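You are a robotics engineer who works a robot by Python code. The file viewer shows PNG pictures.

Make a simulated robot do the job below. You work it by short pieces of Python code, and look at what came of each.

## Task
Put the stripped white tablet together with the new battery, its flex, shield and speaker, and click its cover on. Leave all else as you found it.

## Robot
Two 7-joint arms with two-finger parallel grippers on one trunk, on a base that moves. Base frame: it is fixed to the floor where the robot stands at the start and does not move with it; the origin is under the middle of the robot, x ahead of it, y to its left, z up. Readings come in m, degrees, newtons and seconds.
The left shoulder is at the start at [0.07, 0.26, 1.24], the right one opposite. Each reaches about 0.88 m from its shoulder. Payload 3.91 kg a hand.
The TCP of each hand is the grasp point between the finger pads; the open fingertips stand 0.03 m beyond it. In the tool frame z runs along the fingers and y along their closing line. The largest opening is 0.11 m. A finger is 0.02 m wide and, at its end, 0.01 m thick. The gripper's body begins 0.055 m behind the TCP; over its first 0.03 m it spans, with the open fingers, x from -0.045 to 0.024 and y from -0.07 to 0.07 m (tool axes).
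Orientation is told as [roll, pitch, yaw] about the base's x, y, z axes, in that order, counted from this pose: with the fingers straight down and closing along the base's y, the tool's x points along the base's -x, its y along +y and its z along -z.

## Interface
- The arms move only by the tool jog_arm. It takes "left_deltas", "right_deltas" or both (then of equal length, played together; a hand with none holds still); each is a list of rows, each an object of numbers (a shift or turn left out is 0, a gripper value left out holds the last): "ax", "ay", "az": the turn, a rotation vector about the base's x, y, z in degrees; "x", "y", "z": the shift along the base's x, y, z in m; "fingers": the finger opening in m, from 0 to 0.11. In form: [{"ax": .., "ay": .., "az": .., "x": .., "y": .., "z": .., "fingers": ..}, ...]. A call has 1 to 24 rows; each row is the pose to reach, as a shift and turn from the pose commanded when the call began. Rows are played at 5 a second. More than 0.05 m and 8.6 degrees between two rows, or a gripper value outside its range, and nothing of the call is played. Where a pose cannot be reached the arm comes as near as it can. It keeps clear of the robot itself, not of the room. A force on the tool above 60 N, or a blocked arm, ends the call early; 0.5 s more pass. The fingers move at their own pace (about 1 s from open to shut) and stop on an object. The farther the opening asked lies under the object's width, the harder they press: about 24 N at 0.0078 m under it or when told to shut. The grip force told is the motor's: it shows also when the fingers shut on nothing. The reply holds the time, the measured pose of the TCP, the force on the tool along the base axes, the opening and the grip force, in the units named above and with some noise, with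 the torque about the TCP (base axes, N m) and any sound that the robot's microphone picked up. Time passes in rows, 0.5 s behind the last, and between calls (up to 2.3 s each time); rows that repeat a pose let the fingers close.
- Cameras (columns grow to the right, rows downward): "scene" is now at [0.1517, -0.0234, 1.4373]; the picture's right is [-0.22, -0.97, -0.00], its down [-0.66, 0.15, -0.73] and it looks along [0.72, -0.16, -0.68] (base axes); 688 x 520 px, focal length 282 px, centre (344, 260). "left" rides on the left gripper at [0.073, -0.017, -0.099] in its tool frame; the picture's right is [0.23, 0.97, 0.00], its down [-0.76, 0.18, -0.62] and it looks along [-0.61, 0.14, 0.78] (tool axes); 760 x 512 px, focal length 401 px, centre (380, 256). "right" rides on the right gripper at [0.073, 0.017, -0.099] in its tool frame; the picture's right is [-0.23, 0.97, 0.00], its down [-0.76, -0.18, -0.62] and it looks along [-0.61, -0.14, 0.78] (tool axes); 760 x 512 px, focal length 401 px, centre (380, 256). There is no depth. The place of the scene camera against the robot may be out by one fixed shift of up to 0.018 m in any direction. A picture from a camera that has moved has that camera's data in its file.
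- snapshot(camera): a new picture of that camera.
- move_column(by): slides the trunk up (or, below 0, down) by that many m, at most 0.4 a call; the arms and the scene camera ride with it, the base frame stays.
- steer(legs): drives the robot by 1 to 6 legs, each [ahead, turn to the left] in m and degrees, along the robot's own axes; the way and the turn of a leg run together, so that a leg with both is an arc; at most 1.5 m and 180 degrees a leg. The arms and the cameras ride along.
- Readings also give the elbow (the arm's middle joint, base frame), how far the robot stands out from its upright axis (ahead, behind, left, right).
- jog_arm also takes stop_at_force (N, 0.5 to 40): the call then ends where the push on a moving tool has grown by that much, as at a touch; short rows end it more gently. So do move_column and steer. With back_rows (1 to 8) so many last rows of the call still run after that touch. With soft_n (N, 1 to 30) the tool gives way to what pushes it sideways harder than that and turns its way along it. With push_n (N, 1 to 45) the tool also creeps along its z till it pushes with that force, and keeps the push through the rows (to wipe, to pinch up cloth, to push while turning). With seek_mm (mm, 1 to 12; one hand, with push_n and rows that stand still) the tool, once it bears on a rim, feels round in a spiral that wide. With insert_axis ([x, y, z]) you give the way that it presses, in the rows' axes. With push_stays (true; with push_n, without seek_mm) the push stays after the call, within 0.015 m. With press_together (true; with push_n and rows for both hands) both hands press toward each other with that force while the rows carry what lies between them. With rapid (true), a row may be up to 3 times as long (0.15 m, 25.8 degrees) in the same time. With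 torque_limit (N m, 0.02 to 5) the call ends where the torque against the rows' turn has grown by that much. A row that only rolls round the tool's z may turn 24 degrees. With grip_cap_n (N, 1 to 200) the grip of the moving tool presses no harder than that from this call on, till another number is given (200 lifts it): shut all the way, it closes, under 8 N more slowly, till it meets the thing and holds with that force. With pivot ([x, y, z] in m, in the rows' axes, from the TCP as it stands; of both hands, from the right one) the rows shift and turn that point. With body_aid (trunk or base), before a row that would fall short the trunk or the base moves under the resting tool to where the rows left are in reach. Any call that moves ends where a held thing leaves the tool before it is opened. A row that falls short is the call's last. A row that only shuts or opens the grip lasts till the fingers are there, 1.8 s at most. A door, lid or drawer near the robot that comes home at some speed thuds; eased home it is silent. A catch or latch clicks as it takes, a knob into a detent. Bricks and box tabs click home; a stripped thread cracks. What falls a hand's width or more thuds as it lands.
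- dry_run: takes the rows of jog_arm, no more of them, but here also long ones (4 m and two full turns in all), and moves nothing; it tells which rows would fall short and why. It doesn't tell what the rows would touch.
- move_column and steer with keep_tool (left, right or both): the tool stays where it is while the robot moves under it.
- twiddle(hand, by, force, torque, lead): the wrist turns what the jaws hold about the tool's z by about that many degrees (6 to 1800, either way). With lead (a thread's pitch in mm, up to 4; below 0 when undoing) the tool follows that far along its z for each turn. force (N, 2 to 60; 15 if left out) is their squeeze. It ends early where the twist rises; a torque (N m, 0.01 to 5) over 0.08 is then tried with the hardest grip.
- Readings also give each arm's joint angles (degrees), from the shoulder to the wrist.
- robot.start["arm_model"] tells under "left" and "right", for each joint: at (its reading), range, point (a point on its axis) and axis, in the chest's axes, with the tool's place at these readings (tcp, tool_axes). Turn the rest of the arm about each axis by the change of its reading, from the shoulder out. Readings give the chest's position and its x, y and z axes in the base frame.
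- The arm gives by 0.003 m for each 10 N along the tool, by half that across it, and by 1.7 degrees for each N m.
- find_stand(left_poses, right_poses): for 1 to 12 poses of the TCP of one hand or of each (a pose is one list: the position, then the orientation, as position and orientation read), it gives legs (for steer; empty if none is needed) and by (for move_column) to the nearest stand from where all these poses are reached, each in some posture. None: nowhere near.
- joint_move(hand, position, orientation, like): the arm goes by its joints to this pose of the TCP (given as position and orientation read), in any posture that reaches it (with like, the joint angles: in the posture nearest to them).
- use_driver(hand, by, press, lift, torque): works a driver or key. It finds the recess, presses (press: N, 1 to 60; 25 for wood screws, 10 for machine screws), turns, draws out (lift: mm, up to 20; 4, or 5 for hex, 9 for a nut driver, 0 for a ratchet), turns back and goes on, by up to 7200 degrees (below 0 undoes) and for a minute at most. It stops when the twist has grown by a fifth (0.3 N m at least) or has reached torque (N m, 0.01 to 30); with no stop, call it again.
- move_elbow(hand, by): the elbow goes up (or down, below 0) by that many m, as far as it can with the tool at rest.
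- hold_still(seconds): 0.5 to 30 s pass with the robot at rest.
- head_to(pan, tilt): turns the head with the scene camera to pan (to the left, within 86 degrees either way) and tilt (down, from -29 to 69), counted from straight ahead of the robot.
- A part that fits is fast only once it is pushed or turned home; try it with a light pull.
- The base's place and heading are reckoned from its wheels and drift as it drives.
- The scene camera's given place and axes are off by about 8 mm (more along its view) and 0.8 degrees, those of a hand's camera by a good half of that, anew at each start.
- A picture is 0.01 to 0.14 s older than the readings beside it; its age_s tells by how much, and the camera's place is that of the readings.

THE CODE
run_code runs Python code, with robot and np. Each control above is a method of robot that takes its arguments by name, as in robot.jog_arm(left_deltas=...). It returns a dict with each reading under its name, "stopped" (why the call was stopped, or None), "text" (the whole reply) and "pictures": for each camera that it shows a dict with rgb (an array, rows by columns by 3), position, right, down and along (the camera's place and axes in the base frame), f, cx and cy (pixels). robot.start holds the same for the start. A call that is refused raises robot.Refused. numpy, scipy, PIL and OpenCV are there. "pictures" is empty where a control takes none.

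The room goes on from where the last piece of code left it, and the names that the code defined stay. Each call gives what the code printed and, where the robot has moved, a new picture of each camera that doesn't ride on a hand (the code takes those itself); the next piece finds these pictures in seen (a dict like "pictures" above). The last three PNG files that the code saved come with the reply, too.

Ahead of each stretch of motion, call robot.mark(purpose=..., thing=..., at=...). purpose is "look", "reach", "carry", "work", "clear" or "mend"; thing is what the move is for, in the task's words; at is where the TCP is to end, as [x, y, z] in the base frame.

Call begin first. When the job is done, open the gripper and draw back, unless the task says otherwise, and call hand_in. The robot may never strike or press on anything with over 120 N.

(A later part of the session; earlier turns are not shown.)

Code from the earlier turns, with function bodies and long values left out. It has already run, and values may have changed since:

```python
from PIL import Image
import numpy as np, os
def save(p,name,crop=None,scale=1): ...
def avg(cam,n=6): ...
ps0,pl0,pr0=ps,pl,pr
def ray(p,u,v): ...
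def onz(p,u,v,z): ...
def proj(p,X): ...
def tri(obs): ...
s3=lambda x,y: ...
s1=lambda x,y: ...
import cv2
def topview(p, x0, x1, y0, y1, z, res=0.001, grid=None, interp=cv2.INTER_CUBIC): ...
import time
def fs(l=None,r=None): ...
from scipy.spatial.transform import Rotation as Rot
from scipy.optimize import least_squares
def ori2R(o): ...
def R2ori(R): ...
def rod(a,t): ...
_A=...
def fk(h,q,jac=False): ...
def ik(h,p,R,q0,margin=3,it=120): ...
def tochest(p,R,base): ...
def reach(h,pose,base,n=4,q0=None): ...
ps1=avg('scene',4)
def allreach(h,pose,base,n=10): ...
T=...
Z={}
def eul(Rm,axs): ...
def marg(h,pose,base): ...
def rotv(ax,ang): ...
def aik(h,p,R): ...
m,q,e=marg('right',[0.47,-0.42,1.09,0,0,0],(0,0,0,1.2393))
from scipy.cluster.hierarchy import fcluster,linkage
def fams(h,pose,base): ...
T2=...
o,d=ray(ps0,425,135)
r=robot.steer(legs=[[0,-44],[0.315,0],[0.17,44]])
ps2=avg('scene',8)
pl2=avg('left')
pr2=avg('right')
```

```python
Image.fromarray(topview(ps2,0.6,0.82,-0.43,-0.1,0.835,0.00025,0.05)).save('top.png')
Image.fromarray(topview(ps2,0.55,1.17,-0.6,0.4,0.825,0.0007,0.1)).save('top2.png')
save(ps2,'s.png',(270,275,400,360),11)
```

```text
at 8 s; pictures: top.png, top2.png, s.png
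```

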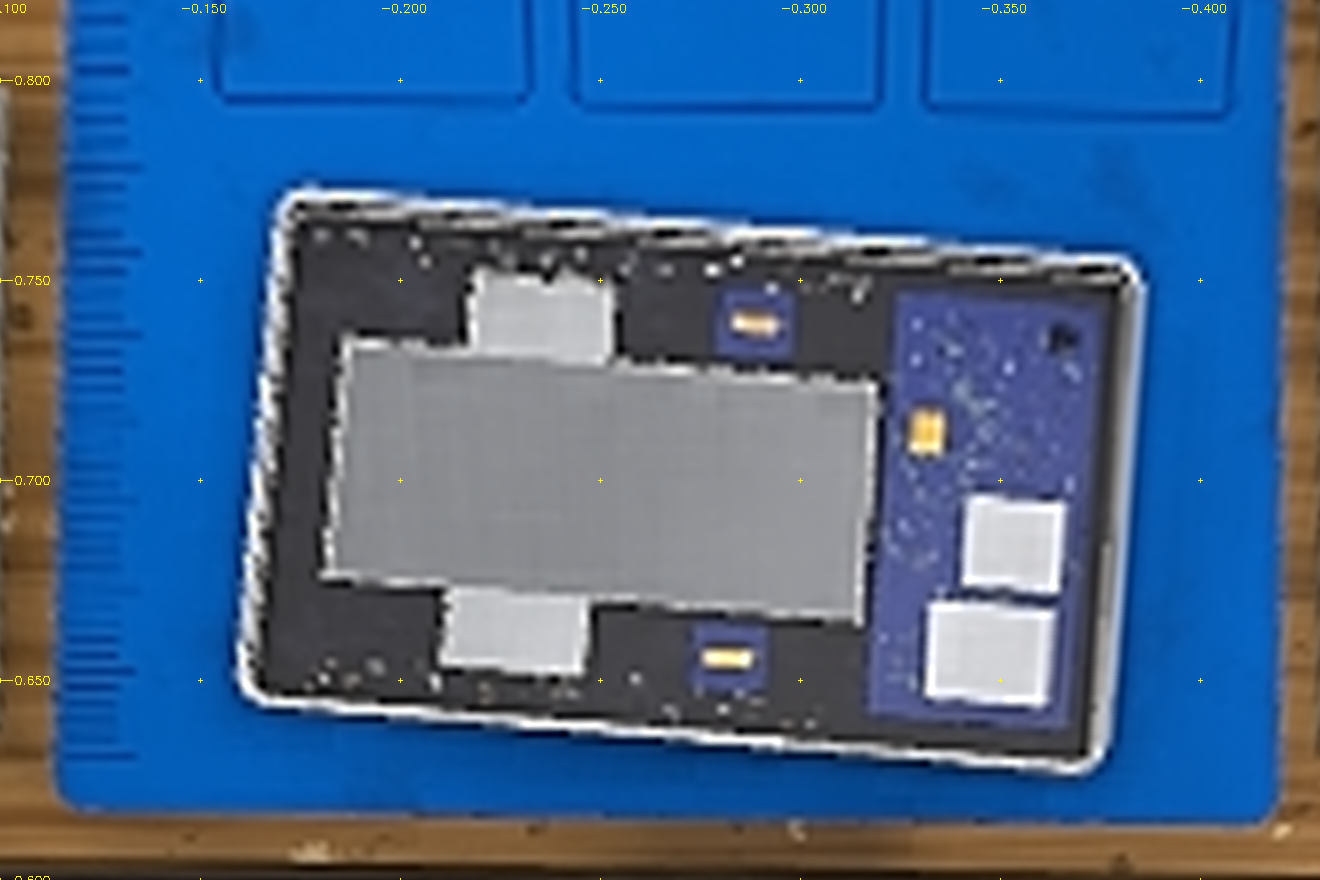

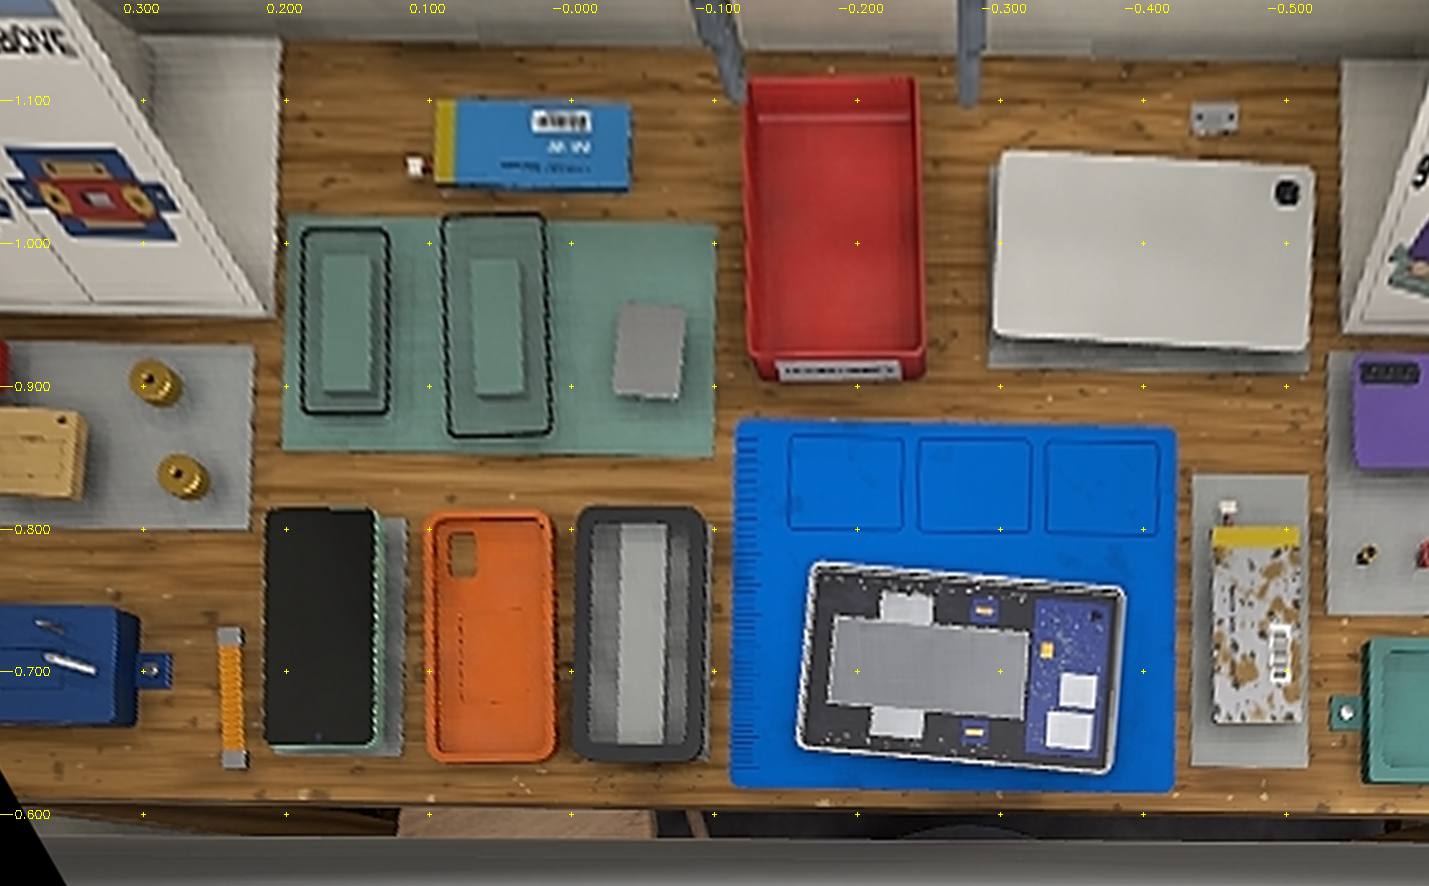

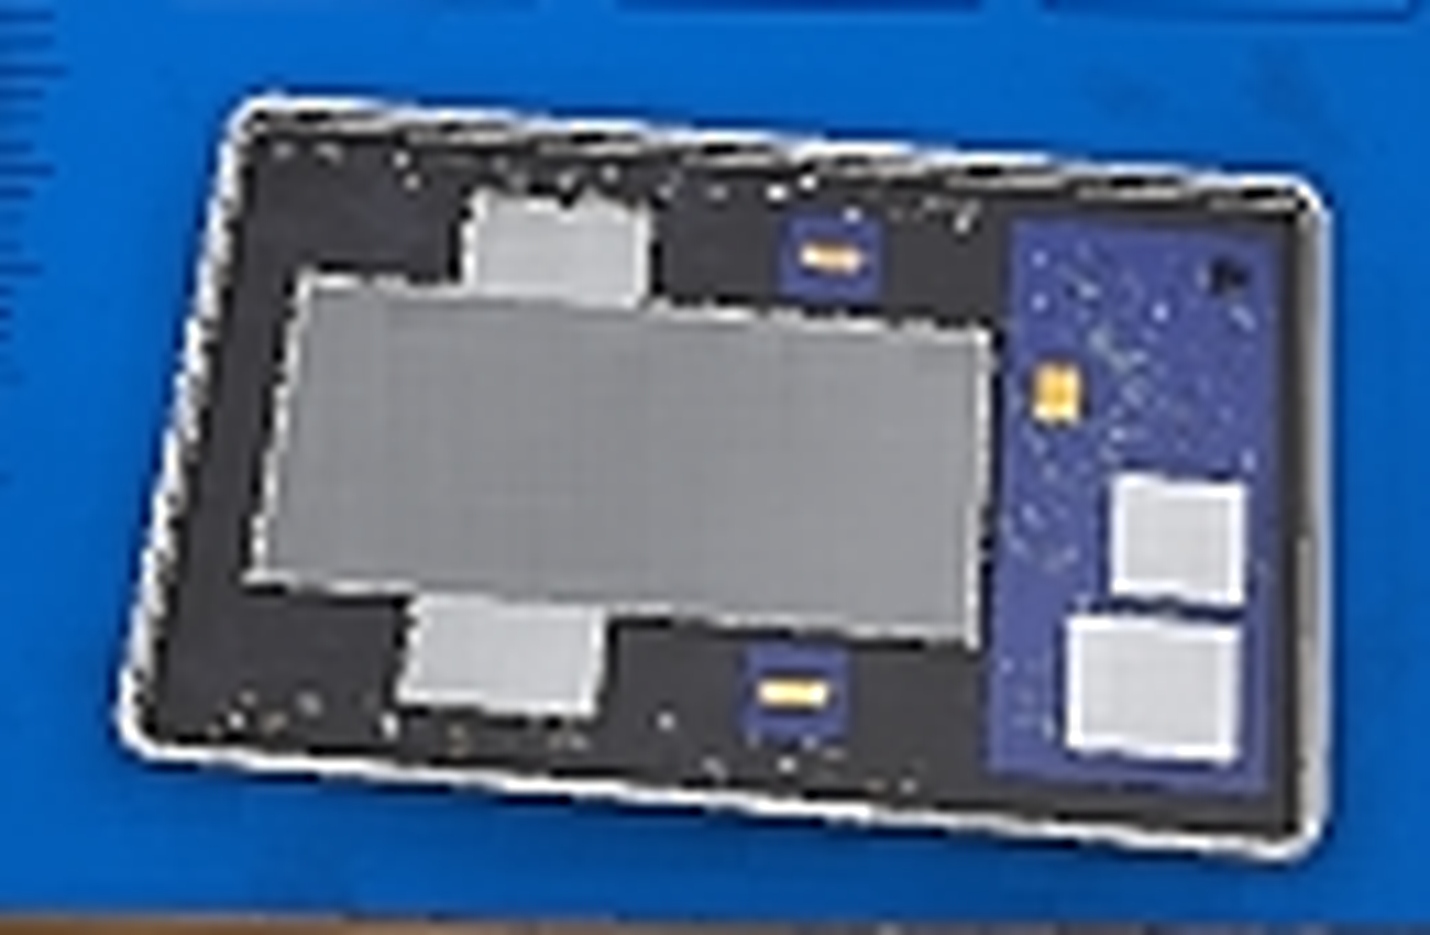

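```python
last=r
def base_of(r):
    c=r['chest position'];a=np.array(r['chest axes']);return (c[0],c[1],np.degrees(np.arctan2(a[0][1],a[0][0])),c[2])
B=base_of(last);print(B)
for h,pose in [('right',[0.70,-0.37,0.98,0,0,86]),('right',[0.70,-0.33,0.87,0,0,86]),('right',[0.70,-0.33,0.87,0,0,176]),('right',[1.085,-0.45,0.855,0,0,0]),('left',[1.06,0.015,0.855,0,0,-90]),('left',[0.70,-0.235,0.86,0,0,86]),('left',[0.70,-0.285,0.86,0,0,176]),('left',[0.70,-0.285,0.86,0,0,-4]),('left',[0.68,0.235,0.855,0,0,180])]:
    print(h,pose)
    for f in fams(h,pose,B): print('     ',f)
m,qt,e=marg('right',[0.70,-0.37,0.98,0,0,86],B)
q0=np.array(last['right_joint angles'])
for t in np.linspace(0,1,11):
    p,R,P=fk('right',q0+(qt-q0)*t);o=np.array([B[0],B[1],B[3]])
    print(round(t,1),p+o,np.round(R2ori(R)),P[3]+o,P[5]+o)
```

```text
(0.4017, -0.2861, np.float64(0.09740273134101439), 1.2402)
right [0.7, -0.37, 0.98, 0, 0, 86]
right [0.7, -0.33, 0.87, 0, 0, 86]
      (12, [99, -10, -128, 128, -52, -15, 134], [0.84, -0.45, 1.28])
      (0, [80, -1, -106, 127, -83, -17, 132], [0.84, -0.51, 1.17])
right [0.7, -0.33, 0.87, 0, 0, 176]
      (12, [99, -10, -128, 128, -52, -15, 44], [0.84, -0.45, 1.28])
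      (0, [81, -1, -106, 127, -83, -17, 42], [0.84, -0.51, 1.17])
right [1.085, -0.45, 0.855, 0, 0, 0]
      (13, [82, -9, 134, 17, 64, 39, -110], [0.84, -0.51, 1.16])
      (21, [62, -1, -6, 25, -61, -85, 65], [0.82, -0.53, 1.09])
      (11, [83, -7, -135, 21, -63, 37, 130], [0.84, -0.48, 1.17])
left [1.06, 0.015, 0.855, 0, 0, -90]
      (14, [90, -9, 132, 51, 55, 25, 129], [0.85, -0.06, 1.22])
      (12, [54, 5, 19, 41, -72, -103, -34], [0.79, 0.02, 1.04])
      (22, [88, 17, -124, 48, -61, 21, 37], [0.84, 0.06, 1.21])
left [0.7, -0.235, 0.86, 0, 0, 86]
      (16, [93, -6, -123, 127, -61, -17, -56], [0.85, -0.09, 1.24])
      (2, [108, -20, -143, 128, -31, -16, -54], [0.81, -0.17, 1.33])
left [0.7, -0.285, 0.86, 0, 0, 176]
      (11, [91, -11, -119, 120, -64, -13, 34], [0.84, -0.13, 1.23])
left [0.7, -0.285, 0.86, 0, 0, -4]
      (11, [91, -11, -118, 120, -64, -13, -146], [0.84, -0.13, 1.23])
left [0.68, 0.235, 0.855, 0, 0, 180]
      (19, [90, 14, 119, 122, 64, -15, -42], [0.83, 0.09, 1.23])
      (5, [-17, 81, -2, 121, -78, -17, -62], [0.48, 0.35, 1.17])
      (21, [-41, 103, -2, 122, -47, -13, -58], [0.55, 0.34, 1.28])
      (16, [-49, 94, 17, 122, -60, -14, -60], [0.52, 0.35, 1.24])
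      (19, [85, 89, -115, 122, -65, -15, -61], [0.51, 0.35, 1.22])
Traceback (most recent call last):
  File "code14", line 12, in <module>
    p,R,P=fk('right',q0+(qt-q0)*t);o=np.array([B[0],B[1],B[3]])
                         ~~^~~
TypeError: unsupported operand type(s) for -: 'NoneType' and 'float'
at 8 s; pictures: none, as the robot has not moved
```

```python
def outm(h,pose,base):
    Q,m,E=aik(h,*tochest(pose[:3],ori2R(pose[3:]),base))
    k=(Q[:,2]<-55)&(Q[:,4]<0)&(Q[:,0]>20) if len(Q) else []
    if not np.any(k): return -1,None
    j=np.nonzero(k)[0][m[k].argmax()];return int(m[j]),Q[j]
PP=[('right',[0.70,-0.37,0.98,0,0,86]),('right',[0.70,-0.37,0.93,0,0,86]),('right',[0.70,-0.33,0.87,0,0,86]),('right',[0.655,-0.28,0.87,0,0,86]),('right',[0.70,-0.46,0.93,0,0,86]),('right',[1.085,-0.45,0.855,0,0,0]),('right',[1.085,-0.45,0.855,0,-15,0]),('right',[0.98,-0.52,0.87,0,0,90]),
('left',[1.06,0.015,0.855,0,0,-90]),('left',[0.70,-0.235,0.86,0,0,86]),('left',[0.70,-0.235,0.95,0,0,86]),('left',[0.70,-0.285,0.86,0,0,176]),('left',[0.70,-0.15,0.87,0,0,-94]),('left',[0.70,-0.15,0.95,0,0,-94]),('left',[0.68,0.235,0.95,0,0,180]),('left',[0.725,0.505,0.855,0,0,10]),('left',[0.98,-0.29,0.87,0,0,-90])]
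for h,pose in PP:
    print(h,pose,[outm(h,pose,(B[0],B[1],0,cz))[0] for cz in (1.2,1.24,1.28,1.31,1.34,1.37,1.4)])
```

```text
right [0.7, -0.37, 0.98, 0, 0, 86] [-1, -1, -1, -1, -1, 13, 16]
right [0.7, -0.37, 0.93, 0, 0, 86] [-1, -1, -1, -1, 16, 17, 18]
right [0.7, -0.33, 0.87, 0, 0, 86] [-1, 13, 16, 18, 18, 20, 21]
right [0.655, -0.28, 0.87, 0, 0, 86] [-1, 6, 8, 8, 11, 12, 13]
right [0.7, -0.46, 0.93, 0, 0, 86] [-1, -1, -1, -1, -1, -1, 15]
right [1.085, -0.45, 0.855, 0, 0, 0] [17, 10, -1, -1, -1, -1, -1]
right [1.085, -0.45, 0.855, 0, -15, 0] [26, 28, 30, 30, 28, 23, 7]
right [0.98, -0.52, 0.87, 0, 0, 90] [23, 23, 24, 25, 27, 27, 28]
left [1.06, 0.015, 0.855, 0, 0, -90] [20, 22, 23, 23, 15, -1, -1]
left [0.7, -0.235, 0.86, 0, 0, 86] [12, 16, 17, 18, 19, 21, 22]
left [0.7, -0.235, 0.95, 0, 0, 86] [-1, -1, -1, 14, 11, 17, 18]
left [0.7, -0.285, 0.86, 0, 0, 176] [13, 11, 12, 14, 14, 16, 17]
left [0.7, -0.15, 0.87, 0, 0, -94] [-1, -1, -1, 16, 19, 21, 21]
left [0.7, -0.15, 0.95, 0, 0, -94] [-1, -1, -1, -1, -1, -1, 17]
left [0.68, 0.235, 0.95, 0, 0, 180] [-1, -1, 7, -1, -1, 23, 30]
left [0.725, 0.505, 0.855, 0, 0, 10] [17, 23, 30, 34, 32, 25, 15]
left [0.98, -0.29, 0.87, 0, 0, -90] [14, 13, 12, 11, 9, 6, -1]
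at 8 s; pictures: none, as the robot has not moved
```

```python
B2=(B[0],B[1],0,1.33)
for pose in ([0.73,-0.41,0.92,0,0,86],[0.73,-0.41,0.94,0,0,86],[0.73,-0.39,0.94,0,0,86],[0.74,-0.41,0.95,0,0,86],[0.72,-0.41,0.93,0,8,86],[0.72,-0.41,0.95,0,8,86]):
    print(pose,outm('right',pose,B2))
m,qt=outm('right',[0.73,-0.41,0.92,0,0,86],B2)
for t in np.linspace(0,1,11):
    p,R,P=fk('right',q0+(qt-q0)*t);o=np.array([B2[0],B2[1],B2[3]])
    print(round(t,1),p+o,np.round(R2ori(R)),P[3]+o,P[5]+o)
print(robot.joint_move.__doc__)
```

```text
[0.73, -0.41, 0.92, 0, 0, 86] (15, array([  83.542 ,   11.7721, -119.3228,  126.5754,  -68.2513,  -22.9548,
        116.    ]))
[0.73, -0.41, 0.94, 0, 0, 86] (9, array([  83.1405,   13.0992, -113.7688,  129.193 ,  -74.0998,  -21.    ,
        118.5444]))
[0.73, -0.39, 0.94, 0, 0, 86] (16, array([  92.5563,    4.38  , -126.5246,  127.6023,  -58.3587,  -19.    ,
        120.9529]))
[0.74, -0.41, 0.95, 0, 0, 86] (14, array([  94.0994,    8.5308, -126.3603,  129.0317,  -58.4462,  -18.1666,
        118.    ]))
[0.72, -0.41, 0.93, 0, 8, 86] (17, array([  91.6011,    0.0398, -128.674 ,  126.6801,  -63.3536,  -15.9266,
        126.    ]))
[0.72, -0.41, 0.95, 0, 8, 86] (14, array([  95.5052,   -0.7156, -128.6745,  129.2745,  -61.6824,  -13.8211,
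        128.    ]))
0.0 [ 0.8748 -0.7062  1.1845] [-0. -0. -0.] [ 0.6655 -0.808   1.5247] [ 0.8747 -0.7061  1.3745]
0.1 [ 0.8261 -0.7951  1.1642] [  2.  -2. -11.] [ 0.5917 -0.8637  1.4997] [ 0.8176 -0.7987  1.354 ]
0.2 [ 0.7736 -0.8315  1.1105] [  6.  -1. -18.] [ 0.5338 -0.9027  1.4443] [ 0.7628 -0.8502  1.2992]
0.3 [ 0.7375 -0.8128  1.0393] [ 13.   2. -19.] [ 0.5035 -0.9223  1.3688] [ 0.7283 -0.8549  1.2243]
0.4 [ 0.7235 -0.7477  0.9729] [ 20.   5. -15.] [ 0.5066 -0.9216  1.2875] [ 0.7203 -0.8155  1.1504]
0.5 [ 0.7238 -0.6537  0.9284] [27.  5. -5.] [ 0.5422 -0.9011  1.2157] [ 0.732  -0.7424  1.0963]
0.6 [ 0.7251 -0.5531  0.9097] [32.  3.  9.] [ 0.6029 -0.8625  1.1666] [ 0.7491 -0.6513  1.0706]
0.7 [ 0.719  -0.4672  0.9087] [32. -2. 26.] [ 0.6765 -0.809   1.1485] [ 0.758  -0.5597  1.07  ]
0.8 [ 0.7085 -0.4117  0.9126] [26. -7. 46.] [ 0.7493 -0.7442  1.1636] [ 0.7533 -0.4831  1.0829]
0.9 [ 0.7069 -0.3936  0.9145] [14. -7. 66.] [ 0.8081 -0.6722  1.2079] [ 0.74   -0.4321  1.0976]
1.0 [ 0.7301 -0.4101  0.92  ] [-0.  0. 86.] [ 0.8434 -0.5966  1.2728] [ 0.7301 -0.41    1.11  ]
None
at 8 s; pictures: none, as the robot has not moved
```

```python
for pose in ([0.81,-0.42,1.02,0,0,86],[0.79,-0.40,1.0,0,0,86],[0.80,-0.40,1.02,0,0,70]):
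    m,qt=outm('right',pose,B2);print(pose,m,qt)
    if qt is None: continue
    for t in np.linspace(0,1,6):
        p,R,P=fk('right',q0+(qt-q0)*t);o=np.array([B2[0],B2[1],B2[3]])
        print('  ',round(t,1),p+o,np.round(R2ori(R)),P[3]+o)
```

```text
[0.81, -0.42, 1.02, 0, 0, 86] 20 [ 102.8529   16.0036 -119.1169  123.3402  -61.9918   -3.      107.3945]
   0.0 [ 0.8748 -0.7062  1.1845] [-0. -0. -0.] [ 0.6655 -0.808   1.5247]
   0.2 [ 0.7889 -0.8224  1.1381] [ 10.  -4. -16.] [ 0.527  -0.9008  1.4534]
   0.4 [ 0.7688 -0.7396  1.0264] [ 28.  -2. -12.] [ 0.5087 -0.9229  1.3032]
   0.6 [ 0.7957 -0.5493  0.9887] [39. -8. 12.] [ 0.6229 -0.8714  1.2063]
   0.8 [ 0.7875 -0.4106  1.004 ] [ 27. -16.  50.] [ 0.7718 -0.763   1.247 ]
   1.0 [ 0.81   -0.4201  1.0201] [-0.  0. 86.] [ 0.8368 -0.6242  1.3981]
[0.79, -0.4, 1.0, 0, 0, 86] 19 [  99.524    12.0619 -118.9021  124.0912  -62.3941   -6.6542  112.    ]
   0.0 [ 0.8748 -0.7062  1.1845] [-0. -0. -0.] [ 0.6655 -0.808   1.5247]
   0.2 [ 0.7865 -0.822   1.1304] [ 10.  -3. -17.] [ 0.5275 -0.9025  1.448 ]
   0.4 [ 0.7643 -0.7317  1.0133] [ 28.  -0. -13.] [ 0.5109 -0.9217  1.2924]
   0.6 [ 0.7866 -0.5325  0.9755] [40. -5. 11.] [ 0.6277 -0.8631  1.1916]
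   0.8 [ 0.7704 -0.3902  0.9904] [ 28. -14.  49.] [ 0.7785 -0.7455  1.2296]
   1.0 [ 0.79   -0.4001  1.    ] [-0.  0. 86.] [ 0.8446 -0.5984  1.3776]
[0.8, -0.4, 1.02, 0, 0, 70] 20 [ 103.6911   12.0393 -119.8591  123.7733  -60.2751   -3.      127.3762]
   0.0 [ 0.8748 -0.7062  1.1845] [-0. -0. -0.] [ 0.6655 -0.808   1.5247]
   0.2 [ 0.7891 -0.8197  1.1347] [ 11.  -3. -20.] [ 0.5257 -0.9026  1.4487]
   0.4 [ 0.7728 -0.7269  1.0228] [ 30.   2. -18.] [ 0.512  -0.9217  1.2933]
   0.6 [ 0.7982 -0.5262  0.9923] [42. -1.  5.] [ 0.6335 -0.863   1.1982]
   0.8 [ 0.7804 -0.3851  1.01  ] [32. -9. 38.] [ 0.7838 -0.7454  1.2472]
   1.0 [ 0.8    -0.4001  1.02  ] [-0.  0. 70.] [ 0.8402 -0.5985  1.4041]
at 8 s; pictures: none, as the robot has not moved
```

```python
V={}
def reg(name,cam,p,rd,stand=1):
    p=dict(p);p['cam']=cam;p['stand']=stand;p['rd']={k:v for k,v in rd.items() if k not in('pictures','text','arm_model')};V[name]=p;return p
reg('s0','scene',ps0,robot.start,0);reg('l0','left',pl0,robot.start,0);reg('r0','right',pr0,robot.start,0);reg('s1','scene',ps1,robot.start,0)
reg('s2','scene',ps2,last);reg('l2','left',pl2,last);reg('r2','right',pr2,last)
def snap(name,cam,n=5): return reg(name,cam,avg(cam,n),last)
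def brief(r,hs=('left','right')):
    print('t',r['time_s'],'stopped:',r['stopped'])
    for h in hs: print(' ',h,r[h+'_position'],r[h+'_orientation'],'F',r[h+'_force'],'T',r[h+'_ft_torque'],'open',r[h+'_opening'],'grip',r[h+'_grasp_force'],'q',r[h+'_joint angles'])
    known=('time_s','left_','right_','trunk travel','robot x','stands out','chest axes','head pan')
    for ln in r['text'].split('\n'):
        if not ln.startswith(known) or 'mean' in ln: print('  |',ln)
robot.mark(purpose='reach',thing='white tablet',at=[0.81,-0.42,1.02])
last=robot.move_column(by=0.09);brief(last)
snap('l3','left');snap('r3','right')
last=robot.joint_move(hand='right',position=[0.81,-0.42,1.02],orientation=[0,0,86],like=[103,16,-119,123,-62,-3,107]);brief(last)
snap('r4','right');snap('s4','scene')
save(V['l3'],'l.png',None,2);save(V['r4'],'r.png',None,2)
```

```text
t 9.5 stopped: None
  left [0.9674, -0.2242, 1.0965] [0.0, 0.0, 0.2] F [0.4, -0.6, 0.7] T [-0.01, 0.02, 0.0] open 0.11 grip 0.1 q [99.1, 5.2, -99.6, 76.7, -83.5, 10.8, 161.4]
  right [0.8763, -0.7059, 1.1838] [0.0, 0.1, 0.0] F [-0.3, -0.7, -0.7] T [-0.01, -0.01, 0.0] open 0.11 grip 0.1 q [-39.4, 133.8, 32.5, 109.9, -63.6, 25.0, 142.5]
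  | chest position: [0.4016, -0.287, 1.3295]
t 14.8 stopped: None
  left [0.9673, -0.224, 1.0982] [0.0, 0.0, 0.2] F [0.5, -0.1, 0.5] T [0.0, 0.0, -0.02] open 0.11 grip 0.1 q [99.1, 5.2, -99.5, 76.8, -83.6, 10.8, 161.4]
  right [0.8107, -0.4216, 1.0201] [0.1, 0.0, 86.1] F [0.6, -0.9, -0.2] T [0.01, -0.01, 0.02] open 0.11 grip 0.0 q [103.5, 15.6, -120.2, 123.2, -60.9, -2.8, 107.3]
  | chest position: [0.4, -0.2857, 1.3304]
at 15 s; pictures: scene, l.png, r.png
```

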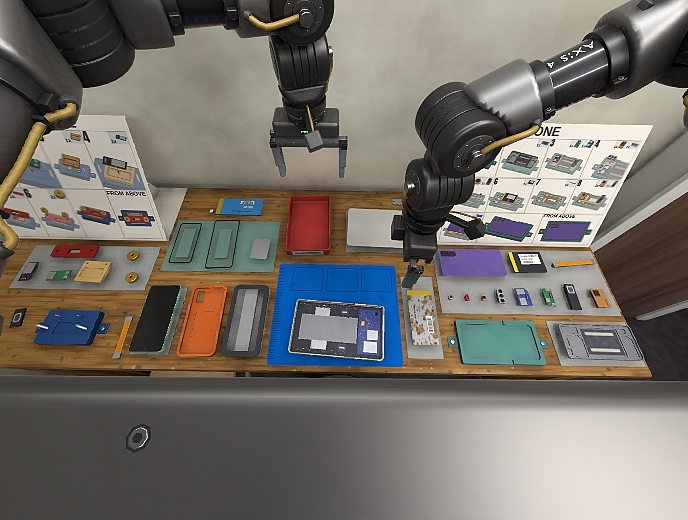

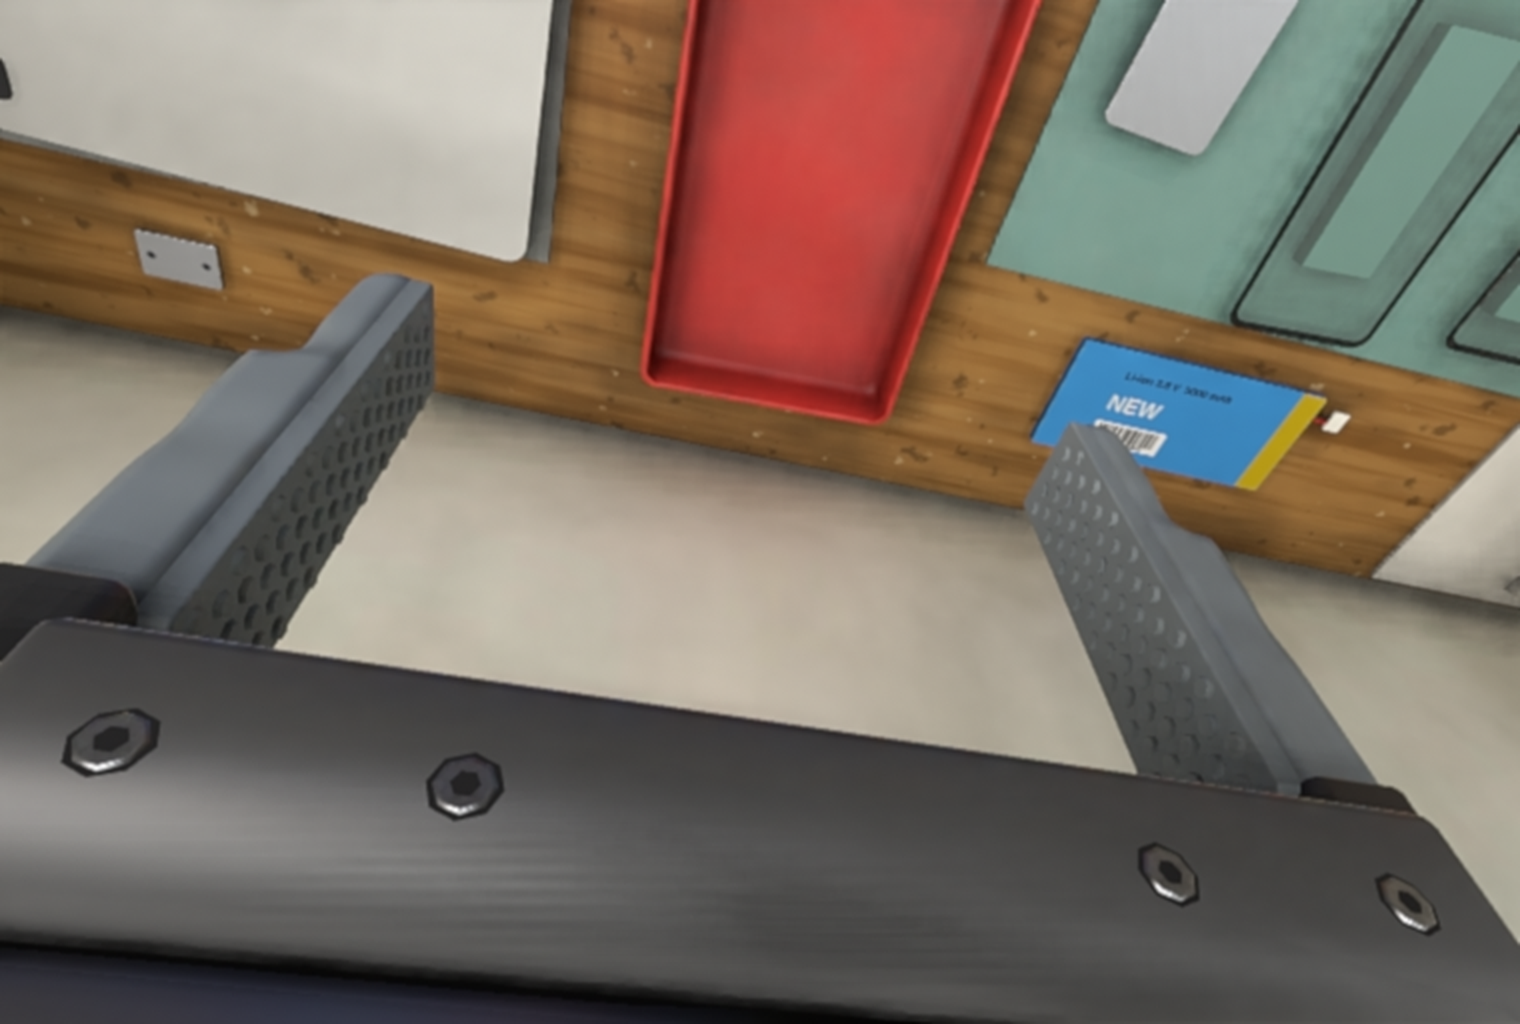

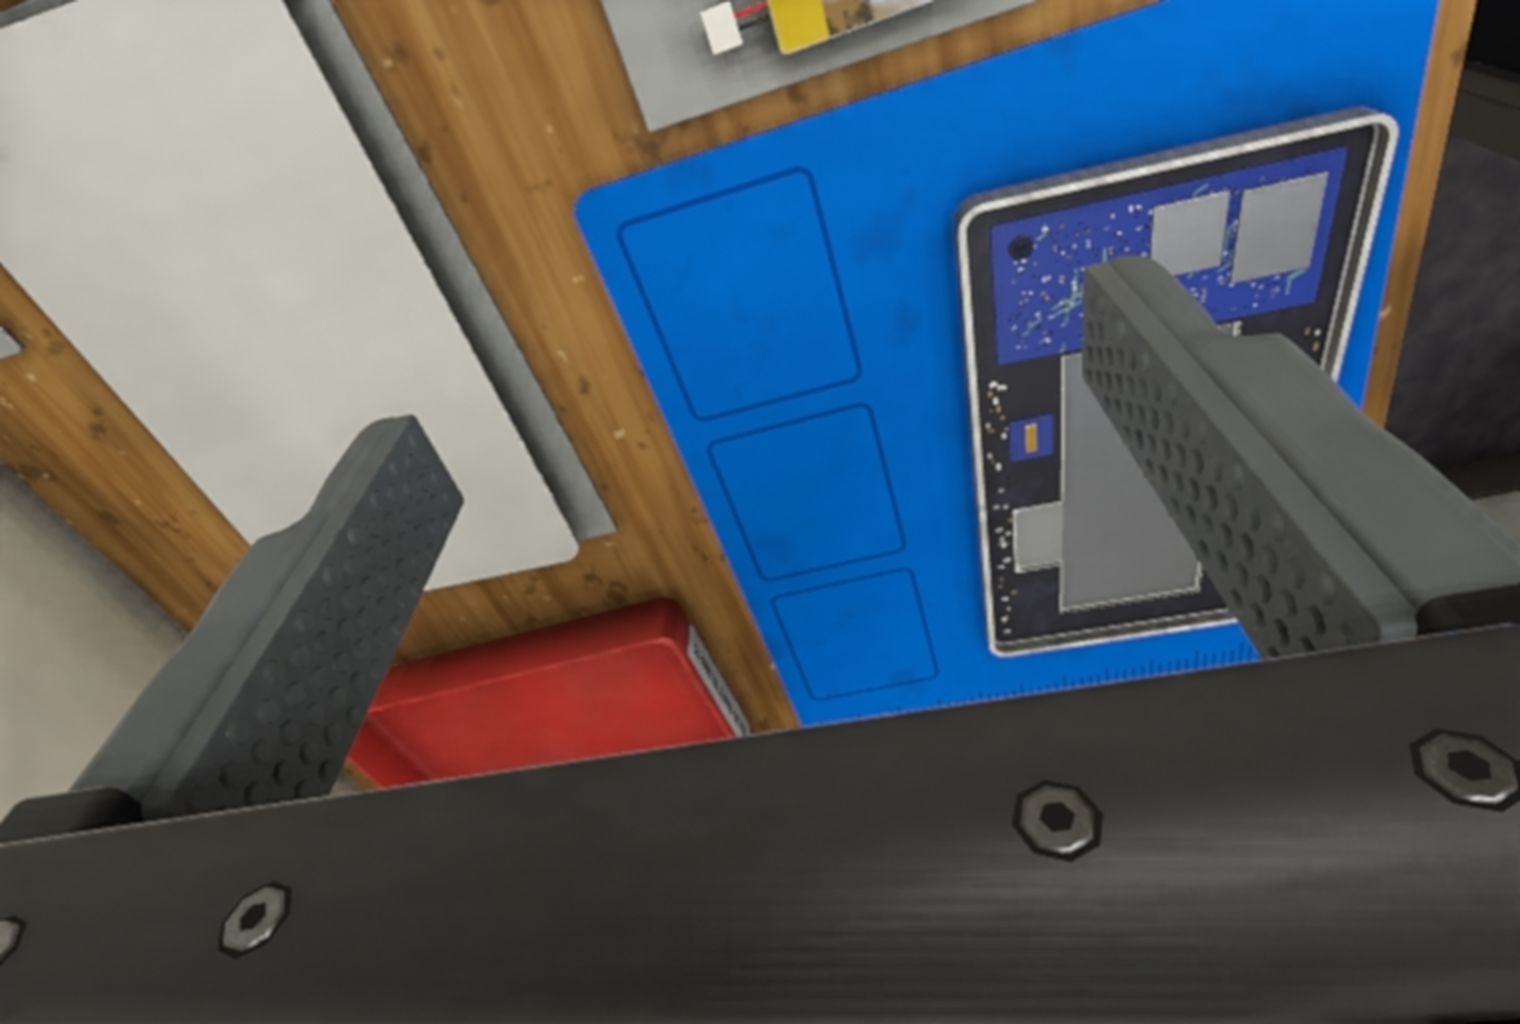

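```python
print('green corner',tri([(V['l2'],1042/2,360/2),(V['l3'],988/2,263/2)]))
print('sheet corner',tri([(V['l2'],495/2,360/2),(V['l3'],549/2,262/2)]),tri([(V['l2'],495/2,360/2),(V['l3'],549/2,262/2),(V['r4'],616/2,531/2)]))
for z in (0.825,0.835,0.845):
    print(z,'edge',onz(V['l3'],700/2,452/2,z),onz(V['l2'],700/2,565/2,z),'bat',onz(V['l3'],1033/2,440/2,z+.004),onz(V['l3'],1083/2,339/2,z+.004),onz(V['l3'],1256/2,489/2,z+.004),onz(V['l3'],1327/2,398/2,z+.004))
def cur(h,r=None):
    r=r or last; return np.array(r[h+'_position']),ori2R(r[h+'_orientation'])
def mkrows(h,way,step=0.04,dang=8.0,n=None,ease=True,start=None):
    """way: list of (pos, ori or R or None, fingers or None); smooth path through them"""
    p0,Rr=start or cur(h)
    P=[p0];Rs=[Rr];F=[None]
    for w in way:
        P.append(np.array(w[0],float));o=w[1]
        Rs.append(Rs[-1] if o is None else (np.array(o) if np.ndim(o)==2 else ori2R(o)));F.append(w[2] if len(w)>2 else None)
    rv=[Rot.from_matrix(Rs[i+1]@Rs[i].T).as_rotvec() for i in range(len(way))]
    c=np.array([max(np.linalg.norm(P[i+1]-P[i])/step,np.degrees(np.linalg.norm(rv[i]))/dang,1e-6) for i in range(len(way))])
    cs=np.r_[0,np.cumsum(c)]
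    if n is None: n=max(1,int(np.ceil(cs[-1]+(1 if ease and cs[-1]>1 else 0))))
    w=np.ones(n)
    if ease and n>=3: w[0]=w[-1]=0.5
    ts=np.cumsum(w)/w.sum()*cs[-1];rows=[]
    for t in ts:
        i=min(np.searchsorted(cs,t-1e-9)-1,len(way)-1);i=max(i,0);u=(t-cs[i])/c[i]
        p=P[i]+(P[i+1]-P[i])*u;R=Rot.from_rotvec(rv[i]*u).as_matrix()@Rs[i]
        a=np.degrees(Rot.from_matrix(R@Rr.T).as_rotvec());d=p-p0
        row=dict(x=float(d[0]),y=float(d[1]),z=float(d[2]),ax=float(a[0]),ay=float(a[1]),az=float(a[2]))
        if F[i+1] is not None: row['fingers']=float(F[i+1])
        rows.append(row)
    return rows
def both(lw=None,rw=None,**kw):
    if lw and rw and 'n' not in kw: kw['n']=max(len(mkrows('left',lw,**kw)),len(mkrows('right',rw,**kw)))
    d={}
    if lw:d['left_deltas']=mkrows('left',lw,**kw)
    if rw:d['right_deltas']=mkrows('right',rw,**kw)
    return d
def dry(d): print(len(list(d.values())[0]),'rows:',robot.dry_run(**d)['text'])
def go(d,**kw):
    global last
    last=robot.jog_arm(**d,**kw);brief(last,[k.split('_')[0] for k in d]);return last
d=both([([0.995,-0.01,0.985],[0,0,-60])],[([0.72,-0.40,0.93],[0,0,86])]);dry(d)
```

```text
green corner (array([ 0.9996, -0.1159,  0.8606]), [array([ 0.5, -0.3]), array([-0.4,  0.3])])
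sheet corner (array([ 1.041 , -0.2985,  0.8634]), [array([-0.5, -0.3]), array([0.5, 0.3])]) (array([ 0.9848, -0.2921,  0.8848]), [array([  4.2, -68.7]), array([  8.8, -60. ]), array([-83.3,  49.4])])
0.825 edge [ 1.1484 -0.2157  0.825 ] [ 1.1523 -0.209   0.825 ] bat [ 1.0962 -0.0401  0.829 ] [ 1.0347 -0.0419  0.829 ] [1.098 0.099 0.829] [1.0364 0.0993 0.829 ]
0.835 edge [ 1.1415 -0.2164  0.835 ] [ 1.1432 -0.2101  0.835 ] bat [ 1.0907 -0.0455  0.839 ] [ 1.0309 -0.0473  0.839 ] [1.0925 0.0898 0.839 ] [1.0326 0.0901 0.839 ]
0.845 edge [ 1.1347 -0.2171  0.845 ] [ 1.1341 -0.2112  0.845 ] bat [ 1.0853 -0.051   0.849 ] [ 1.0271 -0.0527  0.849 ] [1.087  0.0806 0.849 ] [1.0287 0.0808 0.849 ]
9 rows: every row is in reach
at 15 s; pictures: scene
```

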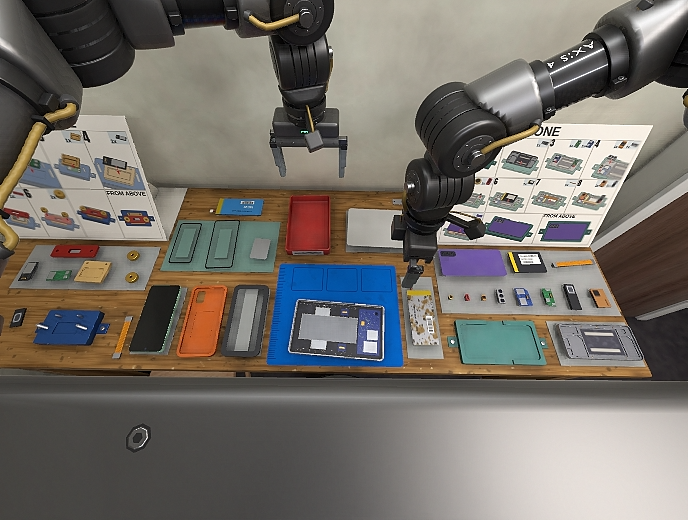

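```python
# ---- camera calibration by matching table texture
CAL={'left':np.zeros(6),'right':np.zeros(6),'scene':np.zeros(6),'shift':np.zeros(3),'drift':np.zeros(3),'zt':0.855,'zm':0.858}
def cam(v,C=None):
    C=C or CAL;p=V[v] if isinstance(v,str) else v
    M=np.stack([p['right'],p['down'],p['along']],1);U,_,Vt=np.linalg.svd(M);M=U@Vt
    c=C[p['cam']];pos=p['position']+M@c[3:];M=M@Rot.from_rotvec(c[:3]).as_matrix()
    if p['cam']=='scene': pos=pos+C['shift']
    if p['stand']==0:
        Rz=rod(np.array([0,0,1.]),C['drift'][2]);pos=Rz@pos+[C['drift'][0],C['drift'][1],0];M=Rz@M
    q=dict(p);q.update(position=pos,right=M[:,0],down=M[:,1],along=M[:,2]);return q
def rays(p,uv):
    uv=np.atleast_2d(uv);return p['along']+np.outer((uv[:,0]-p['cx'])/p['f'],p['right'])+np.outer((uv[:,1]-p['cy'])/p['f'],p['down'])
def plane(p,uv,z):
    d=rays(p,uv);return p['position']+d*((z-p['position'][2])/d[:,2])[:,None]
def cls(rgb):
    hsv=cv2.cvtColor(cv2.GaussianBlur(rgb,(0,0),0.8),cv2.COLOR_RGB2HSV);H,S,Vv=[hsv[...,i].astype(int) for i in range(3)]
    wood=(H>=11)&(H<=22)&(S>70)&(Vv>60)&(Vv<225)
    mat=(H>=100)&(H<=109)&(S>200)&(Vv>90)
    return wood,mat
def rect(v,z,x0,x1,y0,y1,res,which):
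    p=cam(v);xs=np.arange(x1,x0,-res);ys=np.arange(y1,y0,-res);X,Y=np.meshgrid(xs,ys,indexing='ij')
    W=np.stack([X,Y,np.full_like(X,z)],-1);uv=proj(p,W).astype(np.float32)
    dep=(W-p['position'])@p['along'];uv[dep<0.02]=-99
    g=p['rgb'].astype(np.float32);g=np.log(g.mean(2)+10)
    im=cv2.remap(g,uv[...,0]-.5,uv[...,1]-.5,cv2.INTER_CUBIC)
    m=cv2.remap(cls(p['rgb'])[which].astype(np.uint8),uv[...,0]-.5,uv[...,1]-.5,cv2.INTER_NEAREST)
    m=cv2.morphologyEx(m,cv2.MORPH_CLOSE,np.ones((7,7),np.uint8))
    return im,m,xs,ys
def match(a,b,which,search=0.02,res=0.0005,half=22,sig=1.5,thr=0.8):
    z=CAL['zt'] if which==0 else CAL['zm'];box=(0.6,1.14,-0.95,0.65) if which==0 else (0.6,0.9,-0.43,-0.1)
    A,ma,xs,ys=rect(a,z,*box,res,which);Bm,mb,_,_=rect(b,z,*box,res,which)
    def bp(I,m):
        m=cv2.erode(m,np.ones((5,5),np.uint8)).astype(np.float32)
        f=lambda s:cv2.GaussianBlur(I*m,(0,0),s)/(cv2.GaussianBlur(m,(0,0),s)+1e-4)
        return (f(sig)-f(sig*4))*m,m.astype(np.uint8)
    A,ma=bp(A,ma);Bm,mb=bp(Bm,mb)
    ea=cv2.erode(ma,np.ones((half,half),np.uint8));s=int(search/res)
    ea&=cv2.dilate(cv2.erode(mb,np.ones((half,half),np.uint8)),np.ones((s,s),np.uint8))
    pts=cv2.goodFeaturesToTrack(A,250,0.02,14,mask=ea,blockSize=11);out=[]
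    if pts is None: return out
    for c,r_ in pts[:,0].astype(int):
        if r_-half-s<0 or c-half-s<0 or r_+half+s+1>A.shape[0] or c+half+s+1>A.shape[1]: continue
        Tm=A[r_-half:r_+half+1,c-half:c+half+1];W=Bm[r_-half-s:r_+half+s+1,c-half-s:c+half+s+1]
        N=cv2.matchTemplate(W,Tm,cv2.TM_CCOEFF_NORMED);N[~np.isfinite(N)]=0;_,mx,_,(j,i)=cv2.minMaxLoc(N)
        if mx<thr or i in(0,2*s) or j in(0,2*s):continue
        di=(N[i-1,j]-N[i+1,j])/(2*(N[i-1,j]-2*mx+N[i+1,j])+1e-9);dj=(N[i,j-1]-N[i,j+1])/(2*(N[i,j-1]-2*mx+N[i,j+1])+1e-9)
        Pa=np.array([xs[r_],ys[c],z]);Pb=Pa-np.array([i+di-s,j+dj-s,0])*res
        out.append((proj(cam(a),Pa),proj(cam(b),Pb),mx,Pa,Pb-Pa))
    return out
t0=time.time()
for a,b in [('l2','l3'),('l3','r4'),('l3','s2'),('r4','s2'),('s2','s4'),('r0','r4')]:
    for w in (0,1):
        o=match(a,b,w,search=0.025,sig=3 if 's' in a+b else 1.5)
        if o: D=np.array([x[4] for x in o]);print(a,b,w,len(o),np.median(D,0),np.median(abs(D-np.median(D,0)),0))
print(time.time()-t0)
```

```text
l2 l3 0 48 [-0.001  -0.0005  0.    ] [0.0001 0.0002 0.    ]
l3 r4 0 12 [ 0.0047 -0.0014  0.    ] [0.0003 0.0005 0.    ]
l3 s2 0 49 [-0.0156  0.0033  0.    ] [0.0024 0.0019 0.    ]
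r4 s2 0 25 [-0.0177  0.0092  0.    ] [0.0014 0.003  0.    ]
r4 s2 1 40 [-0.0121  0.0106  0.    ] [0.0013 0.0021 0.    ]
s2 s4 0 51 [-0.0011  0.0014  0.    ] [0.0007 0.0005 0.    ]
s2 s4 1 29 [-0.0007  0.0012  0.    ] [0.0003 0.0003 0.    ]
r0 r4 0 1 [ 0.0161 -0.0153  0.    ] [0. 0. 0.]
r0 r4 1 47 [ 0.0175 -0.0157  0.    ] [0.0004 0.0006 0.    ]
12.242313385009766
at 15 s; pictures: none, as the robot has not moved
```

```python
MT={}
def addm(a,b,search=0.02,ws=(0,1)):
    for w in ws:
        sg=3 if (V[a]['cam']=='scene' or V[b]['cam']=='scene') else 1.5
        o=match(a,b,w,search=search,sig=sg)
        if len(o)>=4:
            D=np.array([x[4] for x in o]);k=np.linalg.norm(D-np.median(D,0),axis=1)<0.012
            MT[(a,b,w)]=(np.array([x[0] for x in o])[k],np.array([x[1] for x in o])[k])
EXTRA=[]   # functions of C giving extra residuals
keys=[('left',6),('right',6),('scene',6),('shift',3),('drift',3),('zt',1),('zm',1)]
VP={}
_cam0=cam
def cam(v,C=None):
    C=C or CAL;q=_cam0(v,C)
    e=C.get('vp',{}).get(v) if isinstance(v,str) else None
    if e is not None:
        Rr=Rot.from_rotvec(e[:3]).as_matrix();q['position']=q['position']+e[3:]
        for k in('right','down','along'):q[k]=Rr@q[k]
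    return q
def solve(verbose=True):
    global CAL
    vs=sorted({v for k in MT for v in k[:2]})
    def unpack(x):
        C={};i=0
        for k,n in keys: C[k]=x[i:i+n] if n>1 else x[i];i+=n
        C['vp']={v:x[i+6*j:i+6*j+6] for j,v in enumerate(vs)};return C
    x0=np.concatenate([np.atleast_1d(CAL[k]) for k,n in keys]+[CAL.get('vp',{}).get(v,np.zeros(6)) for v in vs])
    def parts(C):
        cs={v:cam(v,C) for v in vs};out={}
        for (a,b,w),(ua,ub) in MT.items():
            z=C['zt'] if w==0 else C['zm'];Pa=plane(cs[a],ua,z);Pb=plane(cs[b],ub,z)
            sa=np.linalg.norm(Pa-cs[a]['position'],axis=1)/cs[a]['f'];sb=np.linalg.norm(Pb-cs[b]['position'],axis=1)/cs[b]['f']
            out[(a,b,w)]=((Pa-Pb)[:,:2],0.35*np.hypot(sa,sb)[:,None]*max(1,np.sqrt(len(ua)/20)))
        return out
    def f(x):
        C=unpack(x);R_=[]
        for e,s in parts(C).values():
            u=(e/s).ravel();R_.append(np.sign(u)*np.sqrt(4*np.log1p(u*u/4)))
        for h in('left','right'):R_+= [C[h][:3]/np.radians(0.4),C[h][3:]/0.004]
        R_+=[C['scene'][:3]/np.radians(0.7),C['scene'][3:]/0.008,C['shift']/0.01,C['drift']/0.03,[(C['zm']-C['zt']-0.002)/0.003]]
        for v in vs:R_+=[C['vp'][v][:3]/np.radians(0.04),C['vp'][v][3:]/0.0002]
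        for g in EXTRA:R_.append(np.ravel(g(C)))
        return np.concatenate(R_)
    s=least_squares(f,x0,x_scale=1e-3,max_nfev=40);CAL=unpack(s.x)
    sd=np.sqrt(np.diag(np.linalg.inv(s.jac.T@s.jac)));S_=unpack(sd)
    for h in('left','right','scene'):print(h,'rot deg',np.degrees(CAL[h][:3]).round(2),'+-',np.degrees(S_[h][:3]).round(2),'mm',(CAL[h][3:]*1e3).round(1),'+-',(S_[h][3:]*1e3).round(1))
    print('shift',CAL['shift'],'drift',CAL['drift'],'zt %.4f +- %.4f zm %.4f'%(CAL['zt'],S_['zt'],CAL['zm']))
    if verbose:
        for k,(e,s_) in parts(CAL).items():print(k,len(e),'med mm',np.round(np.median(np.linalg.norm(e,axis=1))*1e3,2),end='; ')
        print()
prs=[('l2','l3'),('l3','r4'),('l2','r4'),('l3','s2'),('l2','s2'),('r4','s2'),('s2','s4'),('r0','r4'),('l0','s1'),('r0','s1'),('s0','s1'),('s1','s2'),('l0','s2'),('r0','s2'),('r2','r3'),('r3','l3'),('r3','r4'),('l0','r0'),('r4','s4'),('l3','s4')]
for a,b in prs: addm(a,b,0.035)
solve()
```

```text
left rot deg [-0.27  0.52 -0.21] +- [0.14 0.1  0.12] mm [-0.7  0.1 -1.6] +- [1.3 2.  2.3]
right rot deg [-0.1  -0.16  0.22] +- [0.08 0.11 0.11] mm [4.2 3.5 5.2] +- [0.7 1.8 2.2]
scene rot deg [ 0.94  0.61 -0.68] +- [0.07 0.09 0.12] mm [ 2.6 -4.  -7.4] +- [5.3 2.8 3.3]
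shift [-0.0052  0.0032  0.0029] drift [ 0.0153 -0.002  -0.0098] zt 0.8576 +- 0.0029 zm 0.8592
('l2', 'l3', 0) 45 med mm 0.15; ('l3', 'r4', 0) 9 med mm 0.16; ('l2', 'r4', 0) 8 med mm 0.3; ('l3', 's2', 0) 40 med mm 0.35; ('l2', 's2', 0) 36 med mm 0.52; ('r4', 's2', 0) 39 med mm 0.47; ('r4', 's2', 1) 30 med mm 0.44; ('s2', 's4', 0) 44 med mm 0.31; ('s2', 's4', 1) 24 med mm 0.3; ('r0', 'r4', 1) 33 med mm 0.26; ('l0', 's1', 0) 6 med mm 0.98; ('r0', 's1', 1) 18 med mm 1.1; ('s0', 's1', 0) 43 med mm 0.67; ('s0', 's1', 1) 45 med mm 0.88; ('s1', 's2', 0) 6 med mm 0.94; ('s1', 's2', 1) 5 med mm 8.71; ('l0', 's2', 0) 10 med mm 0.44; ('r0', 's2', 0) 6 med mm 1.42; ('r0', 's2', 1) 39 med mm 0.57; ('r2', 'r3', 0) 6 med mm 0.44; ('r3', 'l3', 0) 6 med mm 0.15; ('r3', 'r4', 0) 9 med mm 0.09; ('r4', 's4', 0) 37 med mm 0.6; ('r4', 's4', 1) 31 med mm 0.58; ('l3', 's4', 0) 42 med mm 0.34;
at 15 s; pictures: none, as the robot has not moved
```

```python
MT.pop(('s1','s2',1));solve(False)
zt=CAL['zt']
def tv(v,box,z,res,grid,name): Image.fromarray(topview(cam(v),*box,z,res,grid)).save(name)
tv('l3',(0.9,1.15,-0.52,0.18),zt,0.0005,0.05,'a.png')
tv('s2',(0.58,1.15,-0.6,0.4),zt,0.0007,0.05,'b.png')
tv('r4',(0.6,1.1,-0.5,-0.1),zt+0.012,0.0004,0.05,'c.png')
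print('cover corners',tri([(cam('l2'),464/2,362/2),(cam('l3'),525/2,262/2)]))
```

```text
left rot deg [-0.27  0.51 -0.2 ] +- [0.14 0.1  0.12] mm [-0.7  0.2 -1.6] +- [1.3 2.  2.3]
right rot deg [-0.1  -0.17  0.23] +- [0.08 0.11 0.11] mm [4.1 3.5 5.2] +- [0.7 1.8 2.2]
scene rot deg [ 0.95  0.61 -0.67] +- [0.07 0.09 0.12] mm [ 2.6 -4.  -7.3] +- [5.3 2.8 3.3]
shift [-0.0053  0.0032  0.0028] drift [ 0.0154 -0.0021 -0.0096] zt 0.8576 +- 0.0029 zm 0.8592
cover corners (array([ 1.044 , -0.3062,  0.8661]), [array([-0., -0.]), array([0., 0.])])
at 15 s; pictures: a.png, b.png, c.png
```

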